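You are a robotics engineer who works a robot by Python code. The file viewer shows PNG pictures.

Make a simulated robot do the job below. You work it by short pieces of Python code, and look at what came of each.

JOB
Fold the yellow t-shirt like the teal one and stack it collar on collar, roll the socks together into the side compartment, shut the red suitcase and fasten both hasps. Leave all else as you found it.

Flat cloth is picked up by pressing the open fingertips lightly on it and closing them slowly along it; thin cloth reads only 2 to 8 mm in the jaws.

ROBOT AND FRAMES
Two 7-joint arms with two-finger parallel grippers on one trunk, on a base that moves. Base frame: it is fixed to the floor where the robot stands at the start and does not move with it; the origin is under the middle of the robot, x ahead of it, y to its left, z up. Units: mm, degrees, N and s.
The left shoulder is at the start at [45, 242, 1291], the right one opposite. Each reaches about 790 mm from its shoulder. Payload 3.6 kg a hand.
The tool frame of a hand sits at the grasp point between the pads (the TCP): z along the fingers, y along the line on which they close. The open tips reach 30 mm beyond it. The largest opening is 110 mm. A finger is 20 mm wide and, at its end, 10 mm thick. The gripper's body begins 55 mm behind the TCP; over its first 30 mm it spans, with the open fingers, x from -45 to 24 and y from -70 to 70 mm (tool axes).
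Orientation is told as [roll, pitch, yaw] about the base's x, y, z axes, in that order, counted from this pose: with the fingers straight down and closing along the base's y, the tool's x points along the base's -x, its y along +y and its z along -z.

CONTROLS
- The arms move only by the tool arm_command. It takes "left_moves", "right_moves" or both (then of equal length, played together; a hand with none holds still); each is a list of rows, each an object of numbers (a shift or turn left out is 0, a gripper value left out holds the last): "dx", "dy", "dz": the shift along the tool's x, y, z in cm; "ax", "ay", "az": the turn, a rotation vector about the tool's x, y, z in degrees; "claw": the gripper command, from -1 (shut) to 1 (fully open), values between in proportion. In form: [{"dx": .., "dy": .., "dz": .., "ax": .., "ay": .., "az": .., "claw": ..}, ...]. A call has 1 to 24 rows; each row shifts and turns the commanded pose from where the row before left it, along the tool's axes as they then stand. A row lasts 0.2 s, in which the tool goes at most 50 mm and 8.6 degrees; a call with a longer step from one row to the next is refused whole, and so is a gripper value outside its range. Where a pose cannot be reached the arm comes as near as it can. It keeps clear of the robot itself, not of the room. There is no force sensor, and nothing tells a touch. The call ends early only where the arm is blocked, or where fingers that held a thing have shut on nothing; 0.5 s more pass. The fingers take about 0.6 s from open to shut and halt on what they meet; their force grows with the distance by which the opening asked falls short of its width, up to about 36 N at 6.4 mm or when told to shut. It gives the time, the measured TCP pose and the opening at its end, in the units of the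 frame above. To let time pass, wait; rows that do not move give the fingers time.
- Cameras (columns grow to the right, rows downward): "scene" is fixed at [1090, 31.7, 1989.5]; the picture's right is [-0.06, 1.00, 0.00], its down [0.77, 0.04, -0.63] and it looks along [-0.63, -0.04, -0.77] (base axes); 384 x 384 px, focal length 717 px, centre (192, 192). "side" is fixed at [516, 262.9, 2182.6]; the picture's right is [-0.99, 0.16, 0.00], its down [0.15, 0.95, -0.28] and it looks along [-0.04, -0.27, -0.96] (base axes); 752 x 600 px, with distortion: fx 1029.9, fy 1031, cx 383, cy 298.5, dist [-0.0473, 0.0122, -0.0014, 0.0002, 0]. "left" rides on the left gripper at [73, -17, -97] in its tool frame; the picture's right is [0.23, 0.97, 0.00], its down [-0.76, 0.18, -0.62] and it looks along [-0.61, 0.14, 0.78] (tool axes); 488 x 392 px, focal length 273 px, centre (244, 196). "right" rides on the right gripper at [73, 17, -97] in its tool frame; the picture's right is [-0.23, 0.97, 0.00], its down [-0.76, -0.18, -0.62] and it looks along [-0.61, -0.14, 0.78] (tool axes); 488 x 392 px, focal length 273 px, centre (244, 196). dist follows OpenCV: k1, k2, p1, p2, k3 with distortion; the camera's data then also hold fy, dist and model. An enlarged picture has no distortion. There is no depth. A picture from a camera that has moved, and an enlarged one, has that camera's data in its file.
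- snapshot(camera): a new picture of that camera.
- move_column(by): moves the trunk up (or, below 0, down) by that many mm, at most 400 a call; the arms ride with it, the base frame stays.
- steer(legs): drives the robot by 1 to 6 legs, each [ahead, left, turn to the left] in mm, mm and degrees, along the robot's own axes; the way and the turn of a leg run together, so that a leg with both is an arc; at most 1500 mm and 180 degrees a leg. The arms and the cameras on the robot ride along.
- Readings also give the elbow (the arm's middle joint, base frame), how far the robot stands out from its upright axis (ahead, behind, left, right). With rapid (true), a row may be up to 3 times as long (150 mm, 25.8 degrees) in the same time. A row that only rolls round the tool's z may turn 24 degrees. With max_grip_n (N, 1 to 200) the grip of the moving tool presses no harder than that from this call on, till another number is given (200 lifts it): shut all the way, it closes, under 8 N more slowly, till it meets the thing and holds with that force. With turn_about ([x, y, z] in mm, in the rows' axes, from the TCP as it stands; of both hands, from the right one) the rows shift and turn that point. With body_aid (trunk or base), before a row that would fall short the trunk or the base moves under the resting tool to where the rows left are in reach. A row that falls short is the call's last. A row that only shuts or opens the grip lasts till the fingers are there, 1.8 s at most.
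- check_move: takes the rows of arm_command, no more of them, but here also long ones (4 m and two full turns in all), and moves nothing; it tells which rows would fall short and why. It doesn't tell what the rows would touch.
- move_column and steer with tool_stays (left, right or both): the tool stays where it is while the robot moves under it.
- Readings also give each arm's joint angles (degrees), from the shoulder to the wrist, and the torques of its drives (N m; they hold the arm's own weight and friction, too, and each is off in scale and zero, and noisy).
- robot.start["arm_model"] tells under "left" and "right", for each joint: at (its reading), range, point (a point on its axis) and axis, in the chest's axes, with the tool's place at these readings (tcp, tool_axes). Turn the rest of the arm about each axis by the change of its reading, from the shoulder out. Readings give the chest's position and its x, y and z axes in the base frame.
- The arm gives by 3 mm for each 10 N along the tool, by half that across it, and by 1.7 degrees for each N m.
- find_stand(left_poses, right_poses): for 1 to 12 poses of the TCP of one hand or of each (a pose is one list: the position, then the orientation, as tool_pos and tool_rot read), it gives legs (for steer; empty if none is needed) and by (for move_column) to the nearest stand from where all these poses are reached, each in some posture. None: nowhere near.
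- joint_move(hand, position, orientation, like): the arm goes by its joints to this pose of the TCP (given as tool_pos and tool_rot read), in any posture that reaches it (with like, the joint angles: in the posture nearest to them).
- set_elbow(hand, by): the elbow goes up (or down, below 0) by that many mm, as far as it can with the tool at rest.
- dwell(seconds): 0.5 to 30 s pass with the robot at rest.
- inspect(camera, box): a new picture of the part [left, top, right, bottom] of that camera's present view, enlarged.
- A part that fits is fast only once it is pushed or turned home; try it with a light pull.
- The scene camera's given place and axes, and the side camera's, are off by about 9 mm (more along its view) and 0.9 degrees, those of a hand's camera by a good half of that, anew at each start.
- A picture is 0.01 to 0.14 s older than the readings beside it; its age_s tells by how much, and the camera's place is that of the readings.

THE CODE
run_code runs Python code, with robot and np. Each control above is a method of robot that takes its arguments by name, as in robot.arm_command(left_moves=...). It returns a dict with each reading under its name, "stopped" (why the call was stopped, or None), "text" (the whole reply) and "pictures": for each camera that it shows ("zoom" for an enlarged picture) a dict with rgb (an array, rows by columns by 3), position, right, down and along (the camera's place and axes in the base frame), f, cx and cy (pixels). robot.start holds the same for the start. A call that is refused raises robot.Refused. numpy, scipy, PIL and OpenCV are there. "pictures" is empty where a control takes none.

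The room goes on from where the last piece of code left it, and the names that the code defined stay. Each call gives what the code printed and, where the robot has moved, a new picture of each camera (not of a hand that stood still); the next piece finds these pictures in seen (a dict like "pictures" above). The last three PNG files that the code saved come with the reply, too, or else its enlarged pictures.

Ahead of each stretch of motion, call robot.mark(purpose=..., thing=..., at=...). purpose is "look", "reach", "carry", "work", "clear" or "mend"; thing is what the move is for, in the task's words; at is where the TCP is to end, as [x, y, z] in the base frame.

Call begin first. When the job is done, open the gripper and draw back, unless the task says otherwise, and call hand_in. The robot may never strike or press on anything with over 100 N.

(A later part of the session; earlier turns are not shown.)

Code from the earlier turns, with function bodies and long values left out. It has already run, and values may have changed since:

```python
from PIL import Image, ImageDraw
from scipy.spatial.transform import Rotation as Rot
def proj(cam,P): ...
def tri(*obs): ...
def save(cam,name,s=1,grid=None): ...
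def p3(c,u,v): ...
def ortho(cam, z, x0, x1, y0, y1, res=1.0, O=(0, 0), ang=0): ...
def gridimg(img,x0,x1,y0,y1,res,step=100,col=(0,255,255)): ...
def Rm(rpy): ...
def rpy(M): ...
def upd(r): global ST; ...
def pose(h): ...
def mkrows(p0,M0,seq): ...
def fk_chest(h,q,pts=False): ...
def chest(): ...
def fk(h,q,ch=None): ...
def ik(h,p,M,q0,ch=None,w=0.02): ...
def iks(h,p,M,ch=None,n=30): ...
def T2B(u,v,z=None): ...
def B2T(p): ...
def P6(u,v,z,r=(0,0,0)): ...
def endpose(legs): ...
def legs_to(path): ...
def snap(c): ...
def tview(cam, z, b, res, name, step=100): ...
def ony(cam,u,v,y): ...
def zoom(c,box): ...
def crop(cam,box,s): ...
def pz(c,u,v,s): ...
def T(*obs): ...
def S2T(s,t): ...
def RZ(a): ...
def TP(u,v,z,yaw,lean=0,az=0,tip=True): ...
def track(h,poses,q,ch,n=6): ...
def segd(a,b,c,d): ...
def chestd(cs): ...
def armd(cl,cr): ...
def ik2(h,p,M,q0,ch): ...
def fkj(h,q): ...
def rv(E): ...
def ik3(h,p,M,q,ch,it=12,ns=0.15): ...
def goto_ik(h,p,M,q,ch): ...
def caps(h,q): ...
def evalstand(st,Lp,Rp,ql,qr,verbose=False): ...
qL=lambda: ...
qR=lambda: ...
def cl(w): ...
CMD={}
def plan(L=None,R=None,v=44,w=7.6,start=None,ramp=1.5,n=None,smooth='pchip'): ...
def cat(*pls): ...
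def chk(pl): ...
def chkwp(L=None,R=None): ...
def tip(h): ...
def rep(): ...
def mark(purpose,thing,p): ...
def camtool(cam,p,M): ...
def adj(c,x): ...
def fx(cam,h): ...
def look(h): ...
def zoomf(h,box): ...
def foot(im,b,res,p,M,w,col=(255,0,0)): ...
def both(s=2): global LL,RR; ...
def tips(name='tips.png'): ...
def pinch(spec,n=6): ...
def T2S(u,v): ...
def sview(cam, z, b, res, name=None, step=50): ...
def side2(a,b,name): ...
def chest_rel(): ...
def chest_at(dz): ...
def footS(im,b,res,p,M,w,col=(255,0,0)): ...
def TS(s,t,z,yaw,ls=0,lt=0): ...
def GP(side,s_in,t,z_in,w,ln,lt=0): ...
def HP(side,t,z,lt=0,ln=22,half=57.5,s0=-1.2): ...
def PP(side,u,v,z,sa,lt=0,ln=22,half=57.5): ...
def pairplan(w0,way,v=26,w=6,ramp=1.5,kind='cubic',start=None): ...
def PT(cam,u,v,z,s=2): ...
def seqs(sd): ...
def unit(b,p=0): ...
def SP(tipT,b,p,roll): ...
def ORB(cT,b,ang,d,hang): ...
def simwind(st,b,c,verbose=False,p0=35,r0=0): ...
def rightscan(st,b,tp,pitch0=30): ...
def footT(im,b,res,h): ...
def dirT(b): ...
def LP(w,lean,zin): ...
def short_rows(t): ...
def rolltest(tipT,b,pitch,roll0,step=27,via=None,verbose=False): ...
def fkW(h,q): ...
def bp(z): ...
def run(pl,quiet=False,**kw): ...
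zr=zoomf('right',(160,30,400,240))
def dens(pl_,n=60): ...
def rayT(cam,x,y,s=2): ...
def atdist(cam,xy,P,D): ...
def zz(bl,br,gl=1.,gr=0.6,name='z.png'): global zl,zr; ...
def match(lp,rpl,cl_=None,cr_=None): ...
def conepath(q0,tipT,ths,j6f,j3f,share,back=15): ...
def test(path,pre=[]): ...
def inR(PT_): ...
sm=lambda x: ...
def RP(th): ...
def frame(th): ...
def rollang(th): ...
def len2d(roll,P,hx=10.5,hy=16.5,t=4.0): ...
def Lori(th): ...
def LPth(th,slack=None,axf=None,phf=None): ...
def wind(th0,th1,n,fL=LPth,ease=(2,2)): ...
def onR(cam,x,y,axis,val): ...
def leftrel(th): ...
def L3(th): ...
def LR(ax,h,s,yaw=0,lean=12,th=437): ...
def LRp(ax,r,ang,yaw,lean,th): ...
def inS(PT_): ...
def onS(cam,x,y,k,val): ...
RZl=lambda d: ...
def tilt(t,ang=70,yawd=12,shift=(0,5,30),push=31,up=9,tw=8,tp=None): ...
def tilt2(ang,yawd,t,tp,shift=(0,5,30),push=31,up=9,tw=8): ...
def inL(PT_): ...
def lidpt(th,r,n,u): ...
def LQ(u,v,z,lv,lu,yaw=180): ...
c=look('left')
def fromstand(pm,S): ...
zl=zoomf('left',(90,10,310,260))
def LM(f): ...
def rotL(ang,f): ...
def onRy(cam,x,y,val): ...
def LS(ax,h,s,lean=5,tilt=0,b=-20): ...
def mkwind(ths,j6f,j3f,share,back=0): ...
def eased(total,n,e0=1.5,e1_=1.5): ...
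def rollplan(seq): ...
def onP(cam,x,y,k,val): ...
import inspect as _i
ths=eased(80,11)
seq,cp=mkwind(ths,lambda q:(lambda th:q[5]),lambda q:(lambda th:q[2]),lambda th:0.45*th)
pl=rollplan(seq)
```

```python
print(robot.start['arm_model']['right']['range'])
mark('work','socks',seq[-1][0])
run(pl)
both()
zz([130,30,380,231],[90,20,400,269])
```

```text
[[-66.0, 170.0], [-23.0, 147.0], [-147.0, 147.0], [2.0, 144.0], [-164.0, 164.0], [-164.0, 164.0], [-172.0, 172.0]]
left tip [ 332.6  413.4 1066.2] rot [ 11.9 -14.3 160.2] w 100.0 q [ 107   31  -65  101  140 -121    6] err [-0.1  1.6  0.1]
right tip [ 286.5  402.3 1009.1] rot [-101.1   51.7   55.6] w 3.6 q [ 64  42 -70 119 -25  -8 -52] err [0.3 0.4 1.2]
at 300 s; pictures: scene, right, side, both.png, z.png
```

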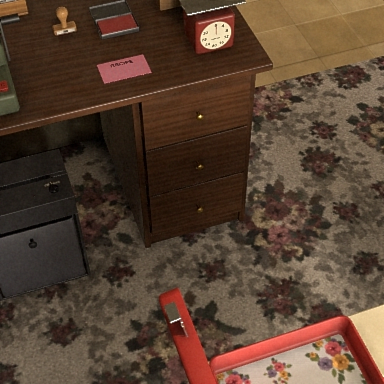

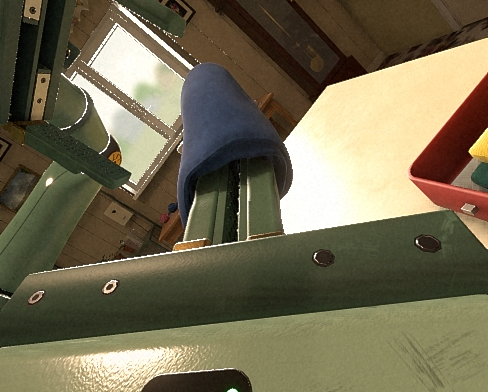

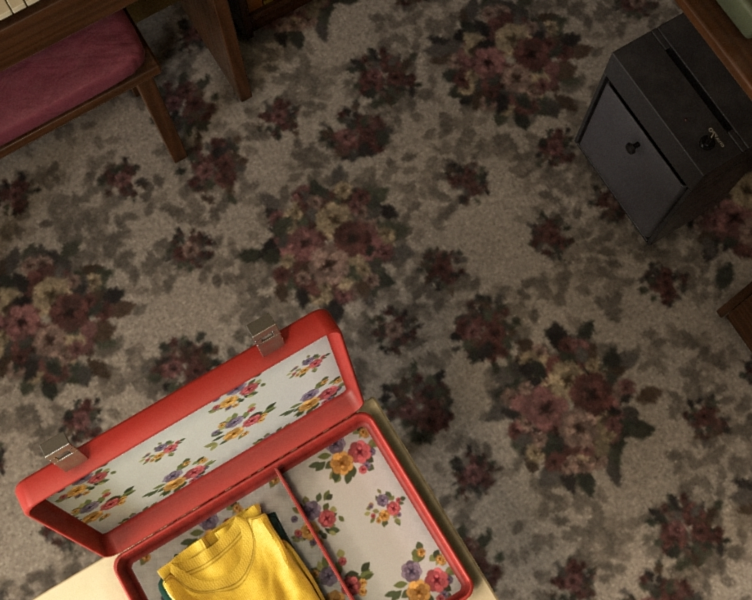

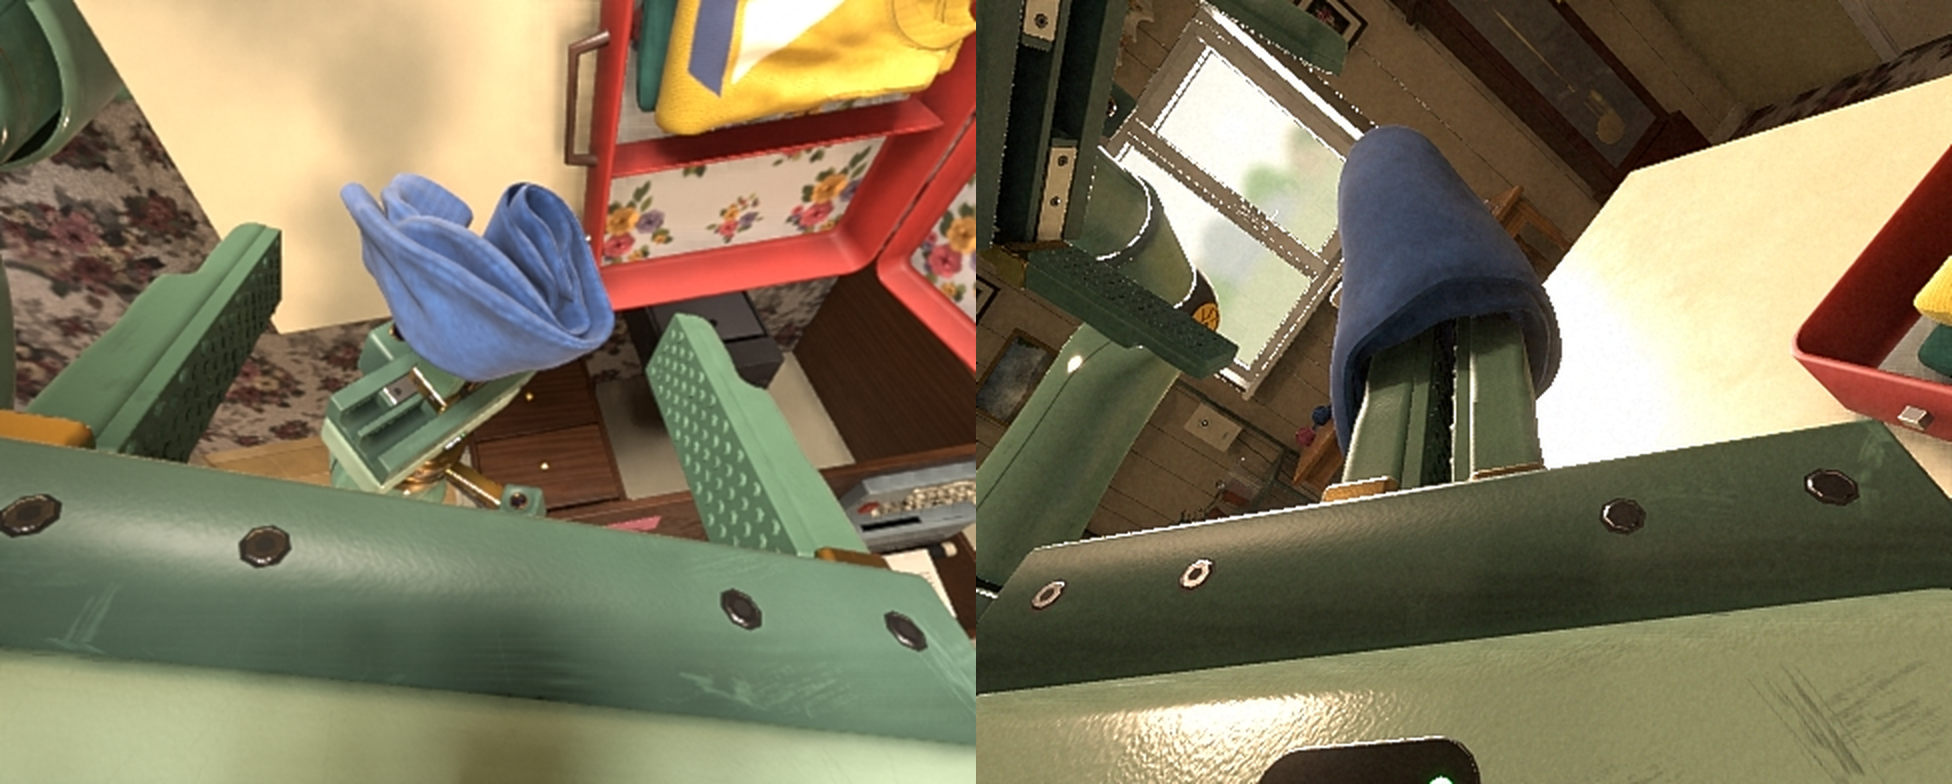

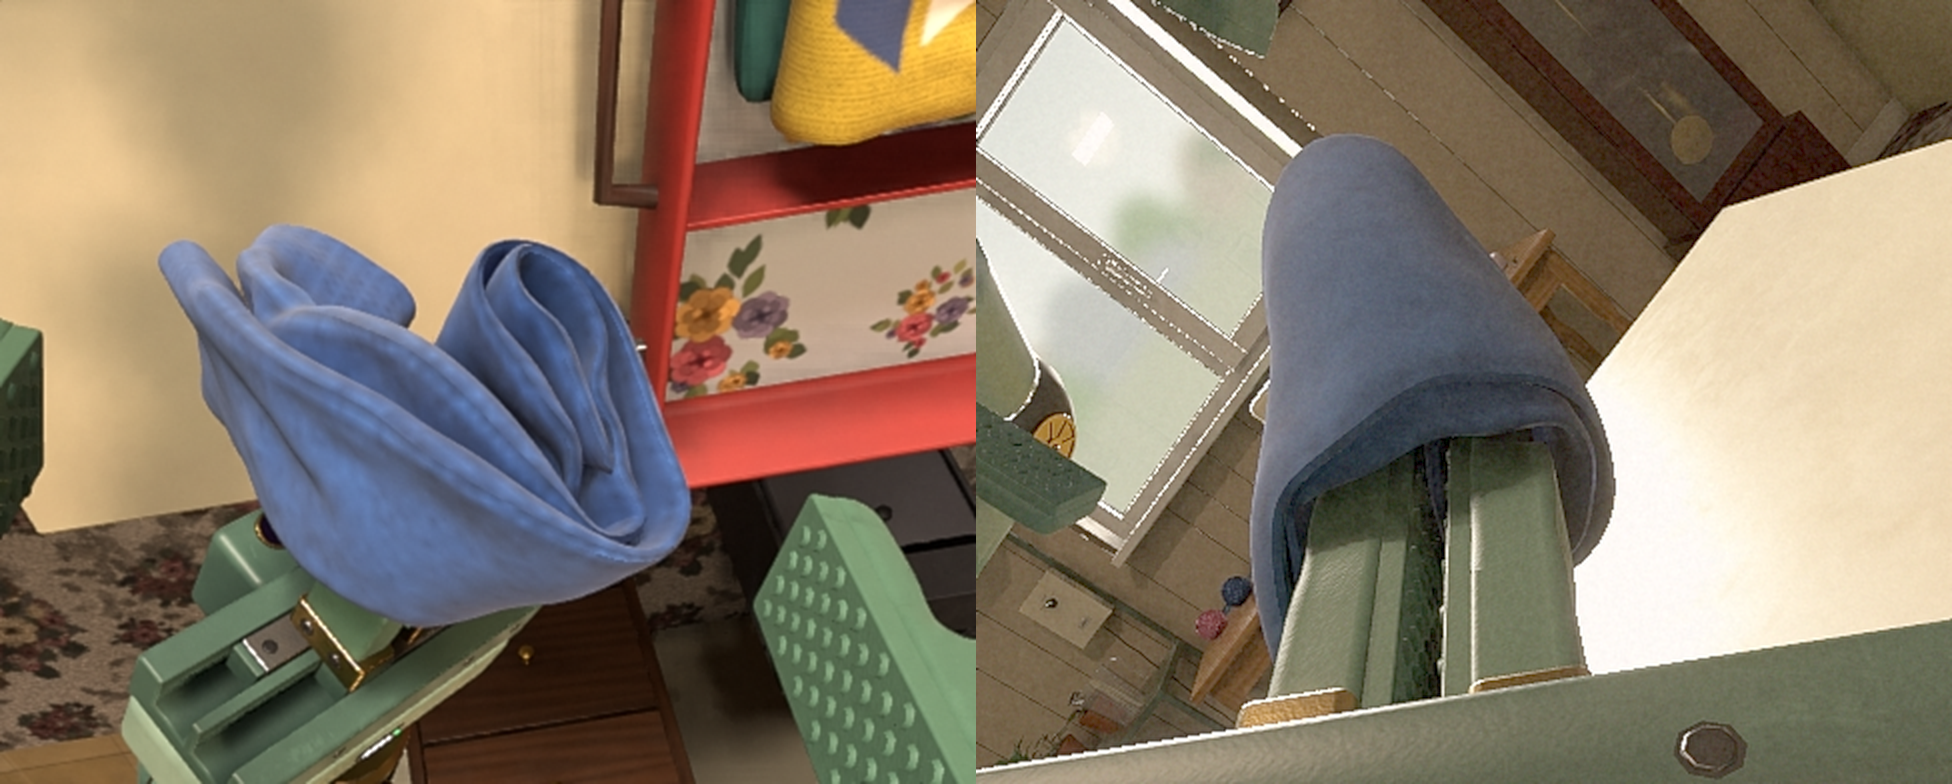

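```python
for (x,y,ax,val) in [(1450-976,372,0,13),(1450-976,432,0,11),(1340-976,440,0,13),(1330-976,485,0,11),(1290-976,490,1,-19),(1275-976,620,1,-21),(1270-976,650,1,-22),(1610-976,480,1,22),(1590-976,550,1,20),(1350-976,135,0,10)]:
    print(x+976,y,onR(zr,x,y,ax,val))
# left view: points on the vertical plane through the spindle axis
p,M=pose('right'); print(M.round(2))
for x,y in [(420,622),(280,545),(205,390),(170,250),(690,510),(520,240),(300,230)]:
    c,u,v=pz(zl,x,y,2); d=np.array(c['along'])+np.array(c['right'])*(u-c['cx'])/c['f']+np.array(c['down'])*(v-c['cy'])/c['f']
    o=np.array(c['position'])
    print(x,y,[ (z_,inR(B2T(o+d*(z_-o[2])/d[2])).round().tolist()) for z_ in (1030,1010,980,950)])
```

```text
1450 372 [13.   3.4 -9.1]
1450 432 [ 11.    3.2 -23.6]
1340 440 [ 13.  -12.5 -23.3]
1330 485 [ 11.  -13.6 -31.5]
1290 490 [ 11.7 -19.  -32. ]
1275 620 [  3.8 -21.  -49.2]
1270 650 [  1.5 -22.  -52.1]
1610 480 [ 28.1  22.  -67.1]
1590 550 [-48.4  20.   18.1]
1350 135 [ 10.  -35.4 191. ]
[[-0.1  0.   1. ]
 [-0.6 -0.8 -0.1]
 [ 0.8 -0.6  0.1]]
420 622 [(1030, [20.0, -15.0, -36.0]), (1010, [14.0, 4.0, -63.0]), (980, [5.0, 34.0, -104.0]), (950, [-4.0, 64.0, -145.0])]
280 545 [(1030, [-3.0, -42.0, -18.0]), (1010, [-13.0, -26.0, -42.0]), (980, [-27.0, -2.0, -79.0]), (950, [-41.0, 22.0, -116.0])]
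205 390 [(1030, [-19.0, -56.0, 16.0]), (1010, [-31.0, -42.0, -3.0]), (980, [-49.0, -21.0, -32.0]), (950, [-66.0, -1.0, -62.0])]
170 250 [(1030, [-27.0, -62.0, 39.0]), (1010, [-40.0, -49.0, 24.0]), (980, [-60.0, -29.0, -0.0]), (950, [-79.0, -10.0, -24.0])]
690 510 [(1030, [41.0, 20.0, 9.0]), (1010, [38.0, 45.0, -12.0]), (980, [34.0, 83.0, -42.0]), (950, [30.0, 121.0, -73.0])]
520 240 [(1030, [1.0, -23.0, 54.0]), (1010, [-8.0, -4.0, 41.0]), (980, [-22.0, 24.0, 20.0]), (950, [-35.0, 52.0, -0.0])]
300 230 [(1030, [-18.0, -48.0, 47.0]), (1010, [-29.0, -33.0, 33.0]), (980, [-47.0, -10.0, 10.0]), (950, [-64.0, 12.0, -12.0])]
at 300 s; pictures: none, as the robot has not moved
```

```python
print(qR())
ths=eased(90,14)
seq,cp=mkwind(ths,lambda q:(lambda th:q[5]+(-16-q[5])*sm(th/90)),lambda q:(lambda th:q[2]+(-108-q[2])*sm(th/70)),lambda th:0.55*th)
pl=rollplan(seq); chk(pl); print(cp[-1][2].round(), bp(seq[-1][1][:,2]))
```

```text
[ 64.2  41.5 -70.2 119.3 -25.3  -7.7 -51.9]
max turn 6.44 [(-25, -6), (-23, 2), (-23, 11), (-24, 16), (-24, 18)]
14 rows: every row is in reach
[ 112.   42. -108.  122.   24.  -16.  -11.] (np.float64(-24.447227624579764), np.float64(17.698153951884766))
at 300 s; pictures: scene, side
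```

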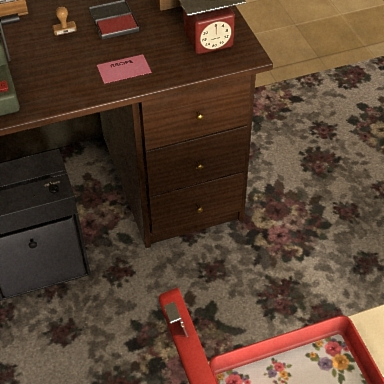

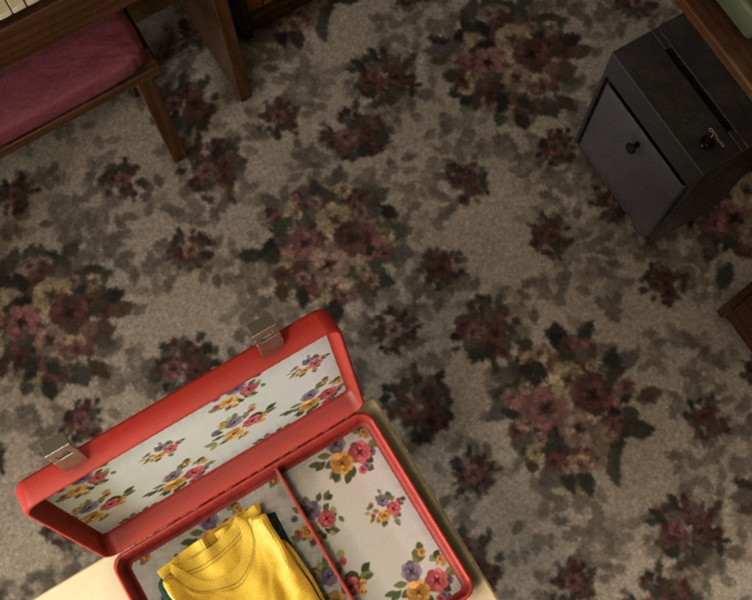

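```python
ths=eased(90,13)
seq,cp=mkwind(ths,lambda q:(lambda th:q[5]+(-22-q[5])*sm(th/85)),lambda q:(lambda th:q[2]+(-108-q[2])*sm(th/75)),lambda th:0.6*th)
pl=rollplan(seq); t=chk(pl); print(cp[-1][2].round(), bp(seq[-1][1][:,2]))
if 'every row' in t:
    mark('work','socks',seq[-1][0]); run(pl)
    both(); zz([130,30,380,231],[90,20,400,269])
```

```text
max turn 6.76 [(-25, -6), (-25, 2), (-26, 12), (-27, 18)]
13 rows: every row is in reach
[ 114.   41. -108.  124.   29.  -22.  -16.] (np.float64(-27.351223334277424), np.float64(19.64639671798546))
left tip [ 332.5  413.4 1066.3] rot [ 11.9 -14.3 160.2] w 100.0 q [ 107   31  -65  101  140 -121    6] err [-0.2  1.6  0.2]
right tip [ 285.2  402.  1008.8] rot [-70.4   4.4  64.3] w 3.6 q [ 110   42 -104  124   35  -24  -23] err [-0.8 -0.3  0.7]
at 304 s; pictures: scene, right, side, both.png, z.png
```

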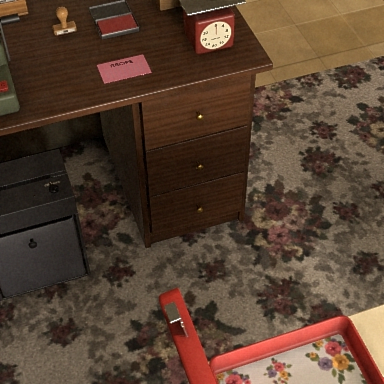

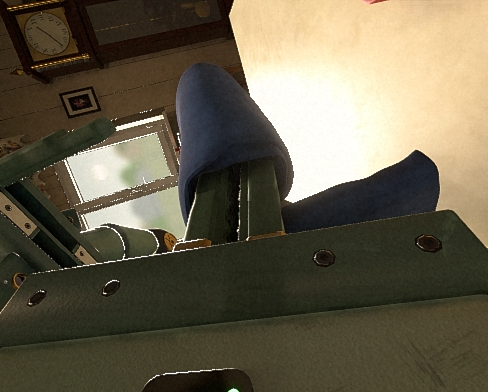

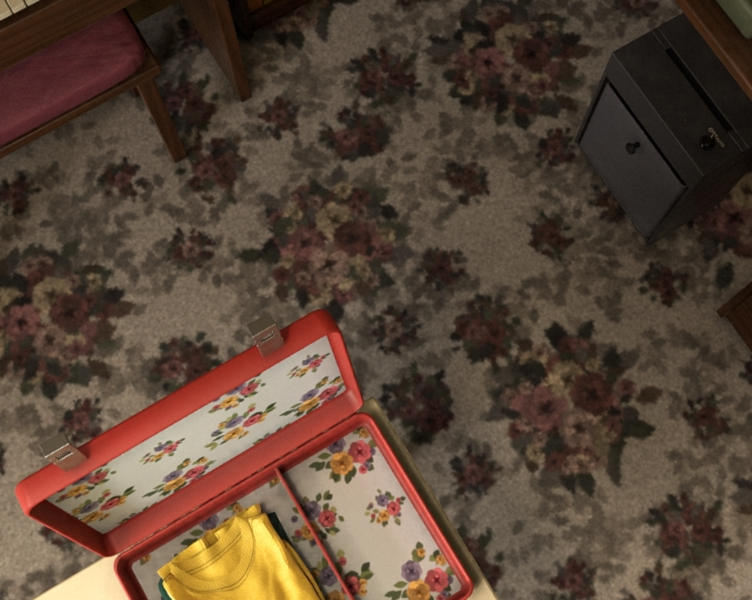

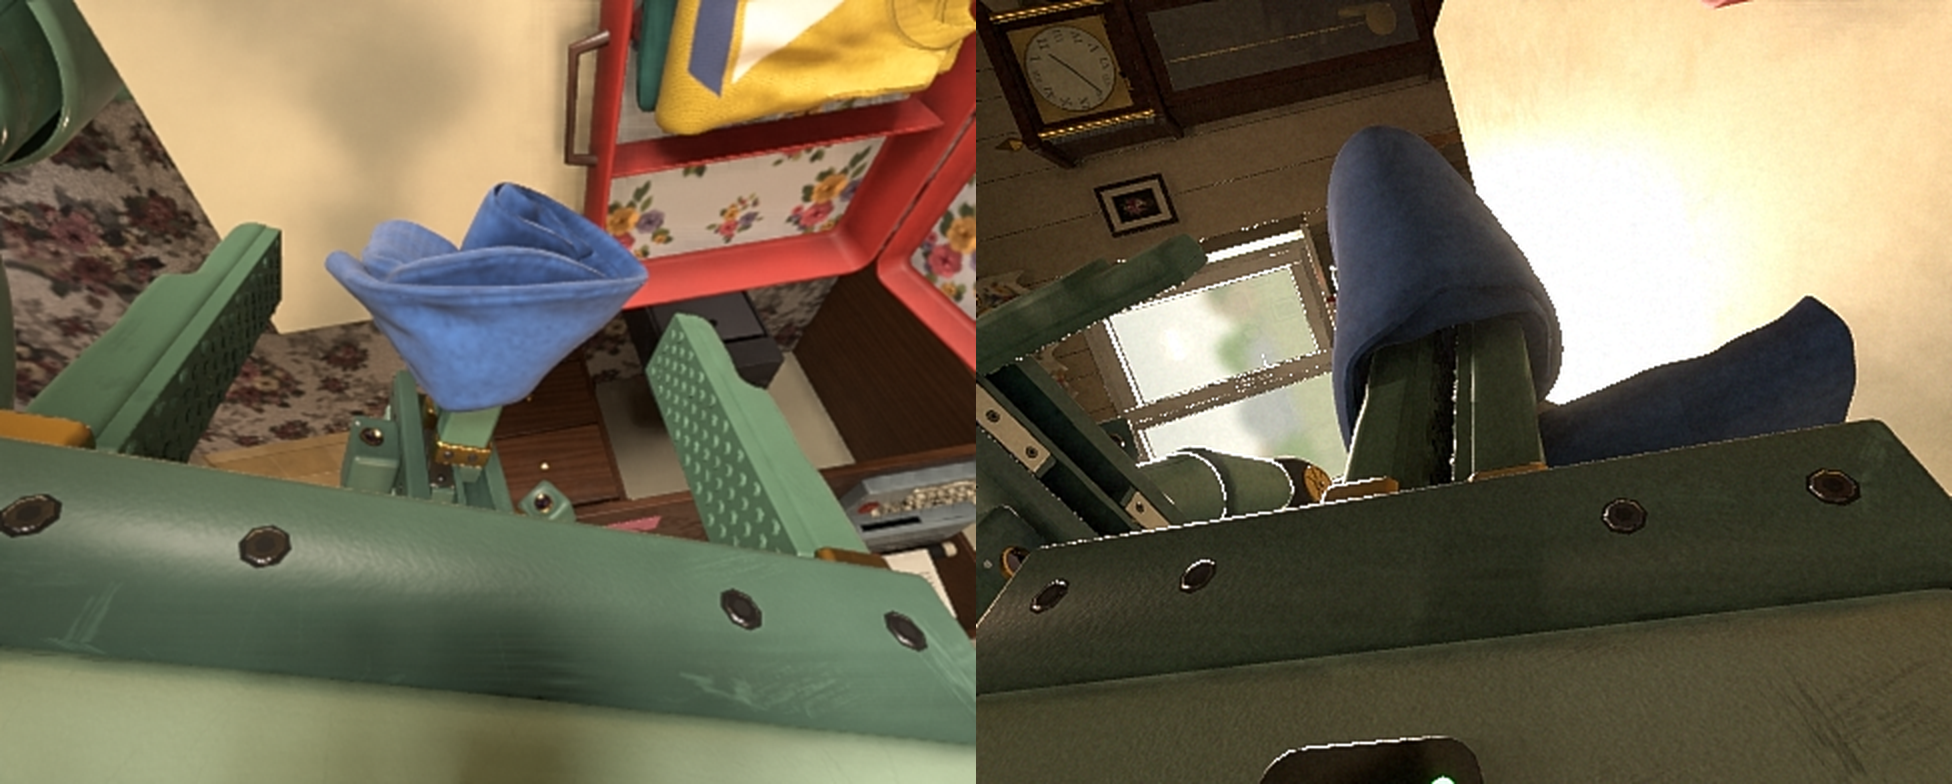

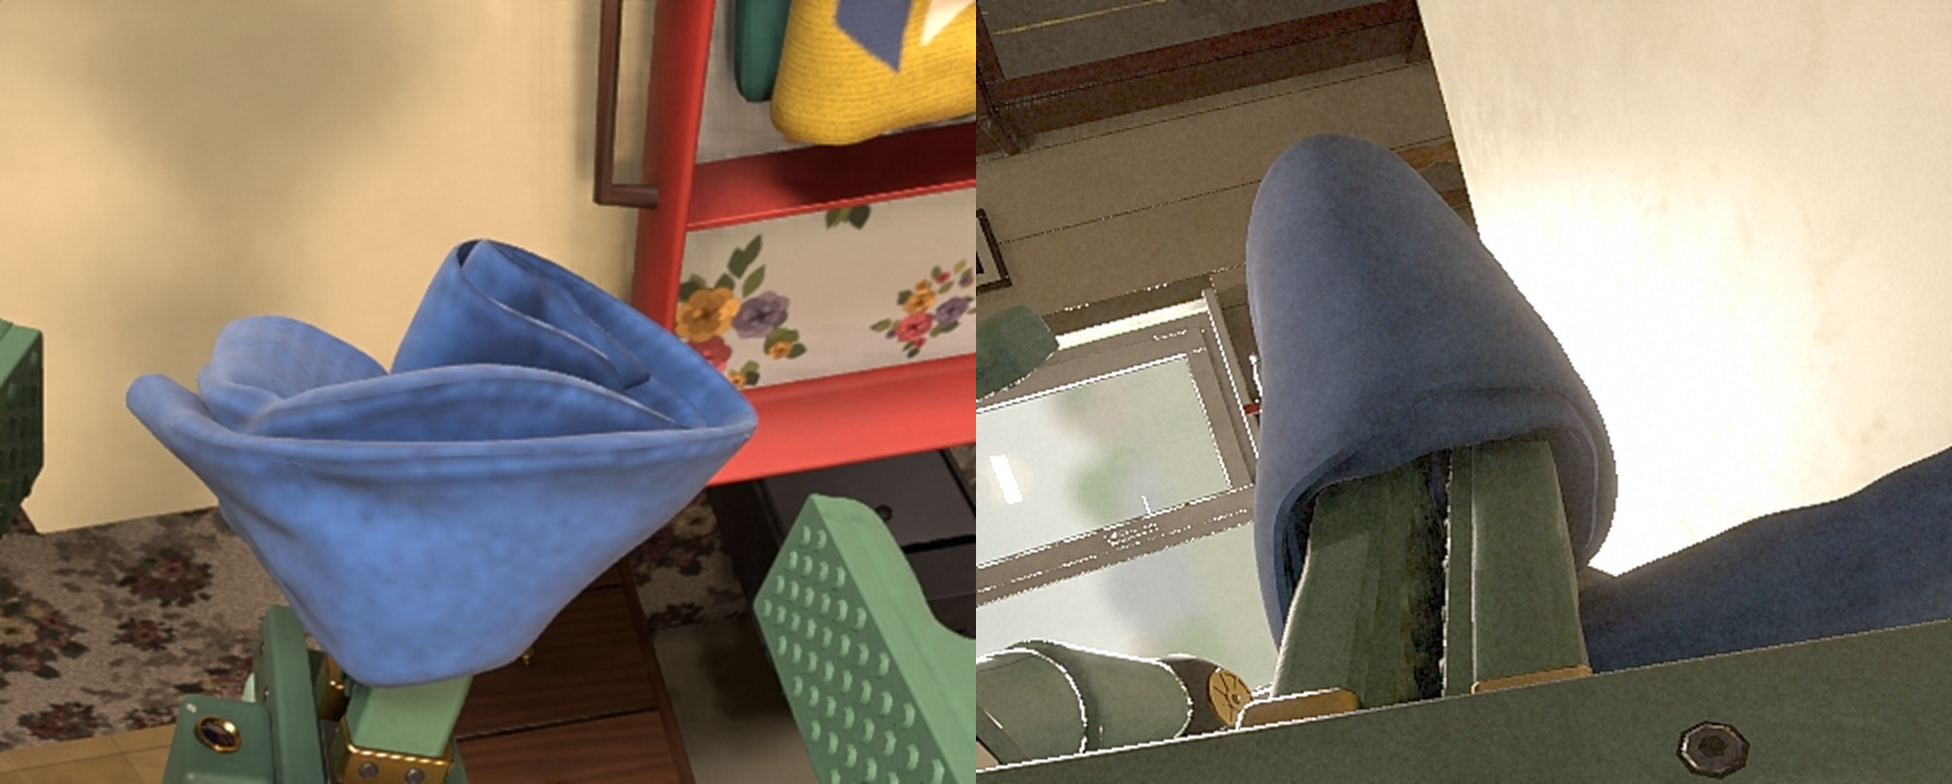

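```python
p,M=pose('right'); print(M.round(2), bp(M[:,2]), 'down in tool', (M.T@[0,0,-1]).round(2))
for xv in (-15,-25,-35):
    print(xv,[onR(RR,x-976,y,0,xv).tolist() for x,y in [(1545,402),(1700,355),(1810,297),(1855,350),(1848,420)]])
for x,y in [(380,685),(500,670),(300,600),(220,510),(135,390),(400,455),(750,425),(480,240),(260,320),(380,370),(205,380)]:
    c,u,v=pz(zl,x,y,2); d=np.array(c['along'])+np.array(c['right'])*(u-c['cx'])/c['f']+np.array(c['down'])*(v-c['cy'])/c['f']
    o=np.array(c['position'])
    print(x,y,[ (z_,inR(B2T(o+d*(z_-o[2])/d[2])).round().tolist()) for z_ in (1040,1020,990,950,910)])
```

```text
[[-0.1 -0.3  0.9]
 [-1.  -0.1 -0.1]
 [ 0.1 -0.9 -0.3]] (np.float64(-27.264840801387734), np.float64(19.539881148652675)) down in tool [-0.1  0.9  0.3]
-15 [[-15.0, 17.8, -25.8], [-15.0, 56.6, -18.0], [-15.0, 89.2, -2.1], [-15.0, 87.8, -25.9], [-15.0, 75.8, -46.7]]
-25 [[-25.0, 17.7, -14.0], [-25.0, 61.1, -5.4], [-25.0, 97.4, 12.4], [-25.0, 95.8, -14.1], [-25.0, 82.4, -37.3]]
-35 [[-35.0, 17.7, -2.2], [-35.0, 65.5, 7.3], [-35.0, 105.6, 26.9], [-35.0, 103.8, -2.4], [-35.0, 89.1, -27.9]]
380 685 [(1040, [-5.0, -14.0, -56.0]), (1020, [6.0, 16.0, -76.0]), (990, [21.0, 60.0, -106.0]), (950, [42.0, 118.0, -146.0]), (910, [63.0, 176.0, -186.0])]
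500 670 [(1040, [19.0, -15.0, -46.0]), (1020, [34.0, 14.0, -65.0]), (990, [55.0, 57.0, -92.0]), (950, [84.0, 115.0, -129.0]), (910, [112.0, 173.0, -166.0])]
300 600 [(1040, [-29.0, -24.0, -33.0]), (1020, [-23.0, 4.0, -49.0]), (990, [-13.0, 45.0, -73.0]), (950, [-0.0, 100.0, -106.0]), (910, [12.0, 155.0, -138.0])]
220 510 [(1040, [-48.0, -32.0, -13.0]), (1020, [-45.0, -6.0, -26.0]), (990, [-40.0, 33.0, -46.0]), (950, [-34.0, 86.0, -72.0]), (910, [-27.0, 138.0, -98.0])]
135 390 [(1040, [-65.0, -41.0, 7.0]), (1020, [-65.0, -16.0, -2.0]), (990, [-64.0, 21.0, -17.0]), (950, [-63.0, 70.0, -37.0]), (910, [-62.0, 120.0, -56.0])]
400 455 [(1040, [-23.0, -37.0, 5.0]), (1020, [-16.0, -12.0, -5.0]), (990, [-5.0, 27.0, -20.0]), (950, [10.0, 78.0, -40.0]), (910, [25.0, 129.0, -61.0])]
750 425 [(1040, [32.0, -40.0, 26.0]), (1020, [49.0, -15.0, 19.0]), (990, [73.0, 23.0, 9.0]), (950, [106.0, 73.0, -5.0]), (910, [138.0, 123.0, -18.0])]
480 240 [(1040, [-26.0, -51.0, 43.0]), (1020, [-19.0, -27.0, 39.0]), (990, [-9.0, 8.0, 33.0]), (950, [5.0, 54.0, 25.0]), (910, [19.0, 101.0, 17.0])]
260 320 [(1040, [-51.0, -46.0, 23.0]), (1020, [-48.0, -22.0, 16.0]), (990, [-44.0, 14.0, 5.0]), (950, [-38.0, 63.0, -9.0]), (910, [-32.0, 111.0, -23.0])]
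380 370 [(1040, [-32.0, -43.0, 20.0]), (1020, [-26.0, -18.0, 12.0]), (990, [-17.0, 18.0, 0.0]), (950, [-5.0, 68.0, -15.0]), (910, [7.0, 116.0, -30.0])]
205 380 [(1040, [-56.0, -42.0, 12.0]), (1020, [-54.0, -17.0, 2.0]), (990, [-51.0, 20.0, -11.0]), (950, [-47.0, 69.0, -29.0]), (910, [-43.0, 119.0, -48.0])]
at 304 s; pictures: none, as the robot has not moved
```

```python
from scipy.spatial import cKDTree
def boxpts(x,y,z,st=8):
    g=np.meshgrid(*[np.linspace(a,b,max(2,int((b-a)/st)+1)) for a,b in (x,y,z)]); return np.stack([a.ravel() for a in g],1)
def handpts(h,w):
    s=1 if h=='right' else -1
    return np.vstack([boxpts((-10,10),(w/2,w/2+10),(10,30),5),boxpts((-10,10),(-w/2-10,-w/2),(10,30),5),
      boxpts((-10,10),(w/2,w/2+15),(-55,10),5),boxpts((-10,10),(-w/2-15,-w/2),(-55,10),5),
      boxpts((-45,24),(-70,70),(-125,-55)),boxpts((-45,45),(-45,45),(-230,-125),12),boxpts((50,98),(17*s-24,17*s+24),(-130,-88))])
def gap(Lp,Rp,wl,wr):
    a=handpts('left',wl)@Lp[1].T+Lp[0]; b=handpts('right',wr)@Rp[1].T+Rp[0]
    return cKDTree(a).query(b)[0].min().round(1)
def rollangle(M):
    b,p=bp(M[:,2]); M0=SP((0,0,0),b,p,0)[1]; return Rot.from_matrix(M0.T@M).as_rotvec(degrees=True)[2]%360
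def cwind(total,n,b1,p1,span=None,tip1=None):
    p0,M0=CMD['right']; b0,pp0=bp(M0[:,2]); r0=rollangle(M0); t0=B2T(p0+30*M0[:,2]); t1=t0 if tip1 is None else np.array(tip1,float)
    fr=eased(1,n); span=span or 1
    return [SP(t0+(t1-t0)*f,b0+(b1-b0)*sm(f/span),pp0+(p1-pp0)*sm(f/span),r0+total*f)+(None,) for f in fr]
print(rollangle(CMD['right'][1]))
seq=cwind(90,14,-28,36,0.55)
pl=rollplan(seq); t=chk(pl)
print([gap(CMD['left'],s,100,4) for s in seq[::2]+seq[-1:]])
```

```text
265.04193670915697
max turn 7.96 [(-27, 21), (-28, 31), (-28, 36), (-28, 36), (-28, 36)]
14 rows: every row is in reach
[np.float64(67.4), np.float64(68.6), np.float64(61.5), np.float64(59.0), np.float64(61.5), np.float64(63.4), np.float64(66.5), np.float64(67.2)]
at 304 s; pictures: scene, side
```

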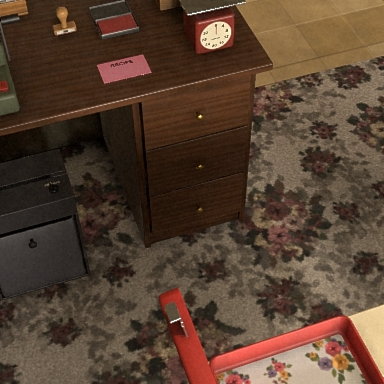

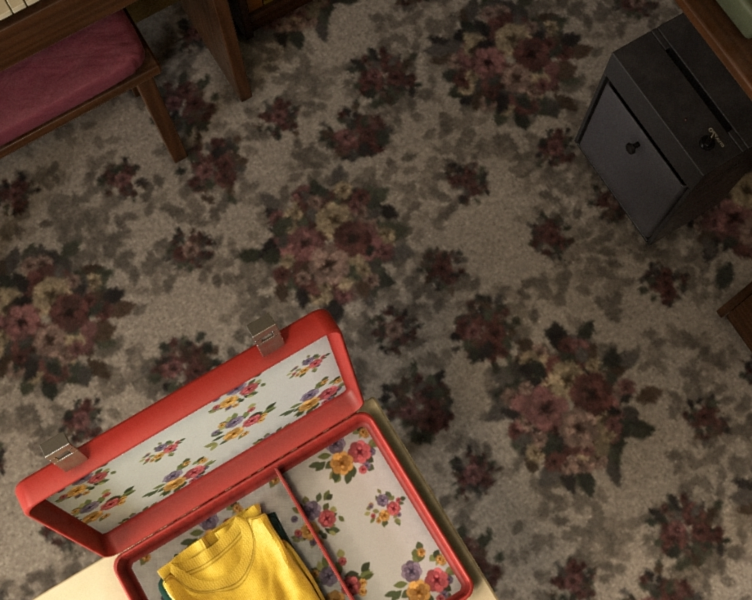

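```python
mark('work','socks',seq[-1][0]); run(pl)
both(); zz([130,50,380,251],[90,20,400,269])
```

```text
left tip [ 332.4  413.3 1066.2] rot [ 11.9 -14.3 160.2] w 100.0 q [ 107   31  -65  101  140 -121    6] err [-0.2  1.5  0.1]
right tip [ 286.   401.8 1008.5] rot [ -6.7 -53.7 -19.9] w 3.6 q [ 119   36 -103  120   79  -37   43] err [ 0.1 -0.1  0.5]
at 308 s; pictures: scene, right, side, both.png, z.png
```

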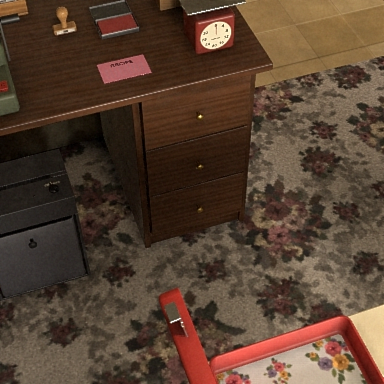

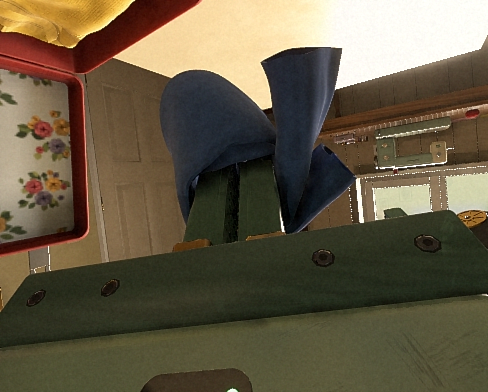

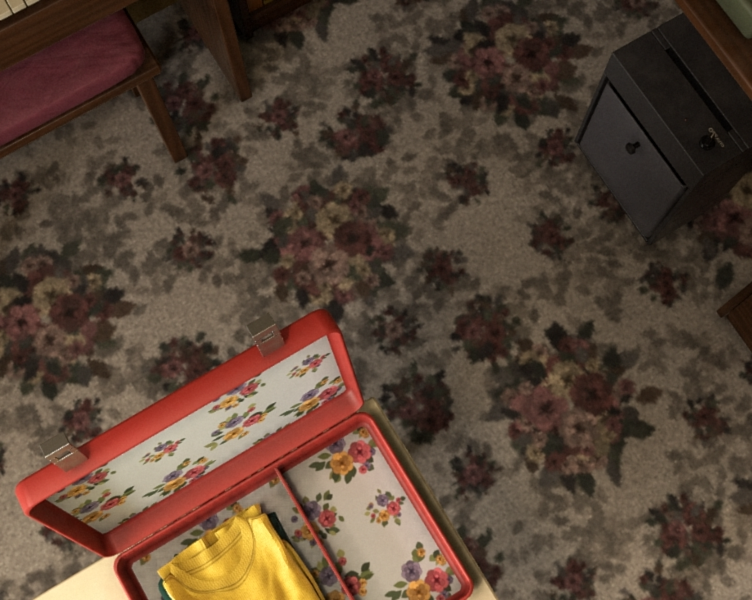

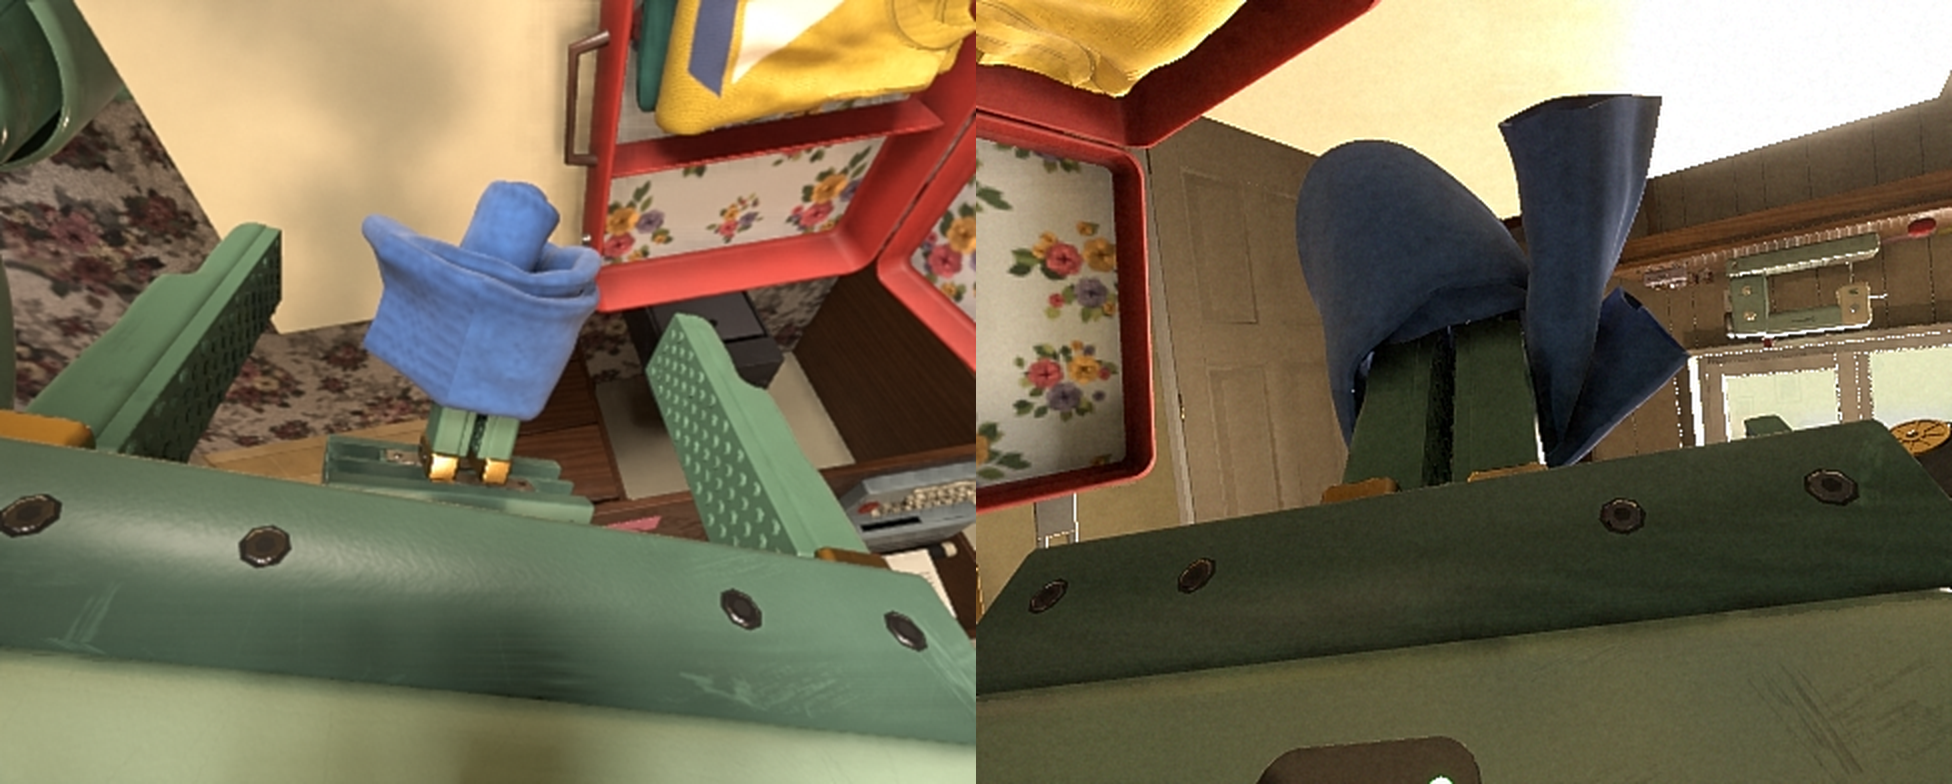

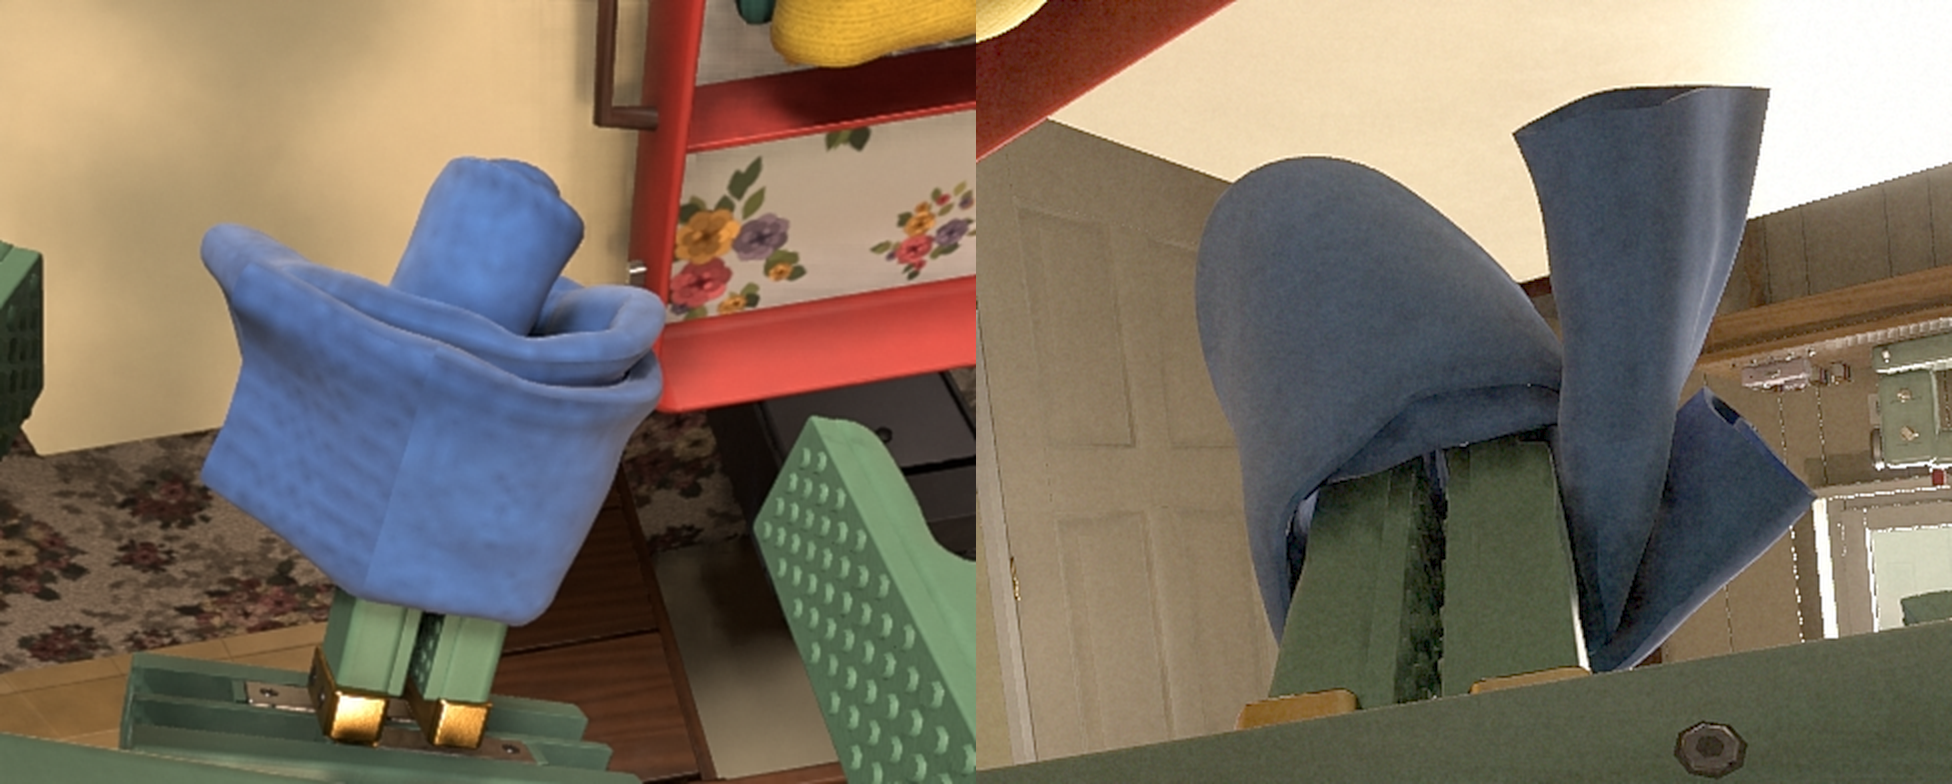

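```python
seq=cwind(-168,22,-28,29,1.0)
pl=rollplan(seq); t=chk(pl)
print([gap(CMD['left'],s,100,4) for s in seq[::3]+seq[-1:]])
if 'every row' in t:
    mark('mend','socks',seq[-1][0]); run(pl)
    both(); zz([130,50,380,251],[90,20,400,269]); print(rollangle(CMD['right'][1]))
```

```text
max turn 8.14 [(-28, 36), (-28, 35), (-28, 34), (-28, 33), (-28, 31), (-28, 30), (-28, 29)]
22 rows: every row is in reach
[np.float64(66.4), np.float64(62.1), np.float64(57.7), np.float64(57.1), np.float64(62.9), np.float64(65.4), np.float64(69.6), np.float64(70.8), np.float64(70.8)]
left tip [ 332.7  412.9 1066. ] rot [ 11.9 -14.3 160.2] w 100.0 q [ 107   31  -65  101  140 -121    6] err [ 0.2  1.2 -0.1]
right tip [ 286.4  402.4 1009.2] rot [-12.3  60.4 137.8] w 3.6 q [ 136   31 -126  122   26  -17  -77] err [0.2 0.6 1.2]
187.04193670915691
at 316 s; pictures: scene, right, side, both.png, z.png
```

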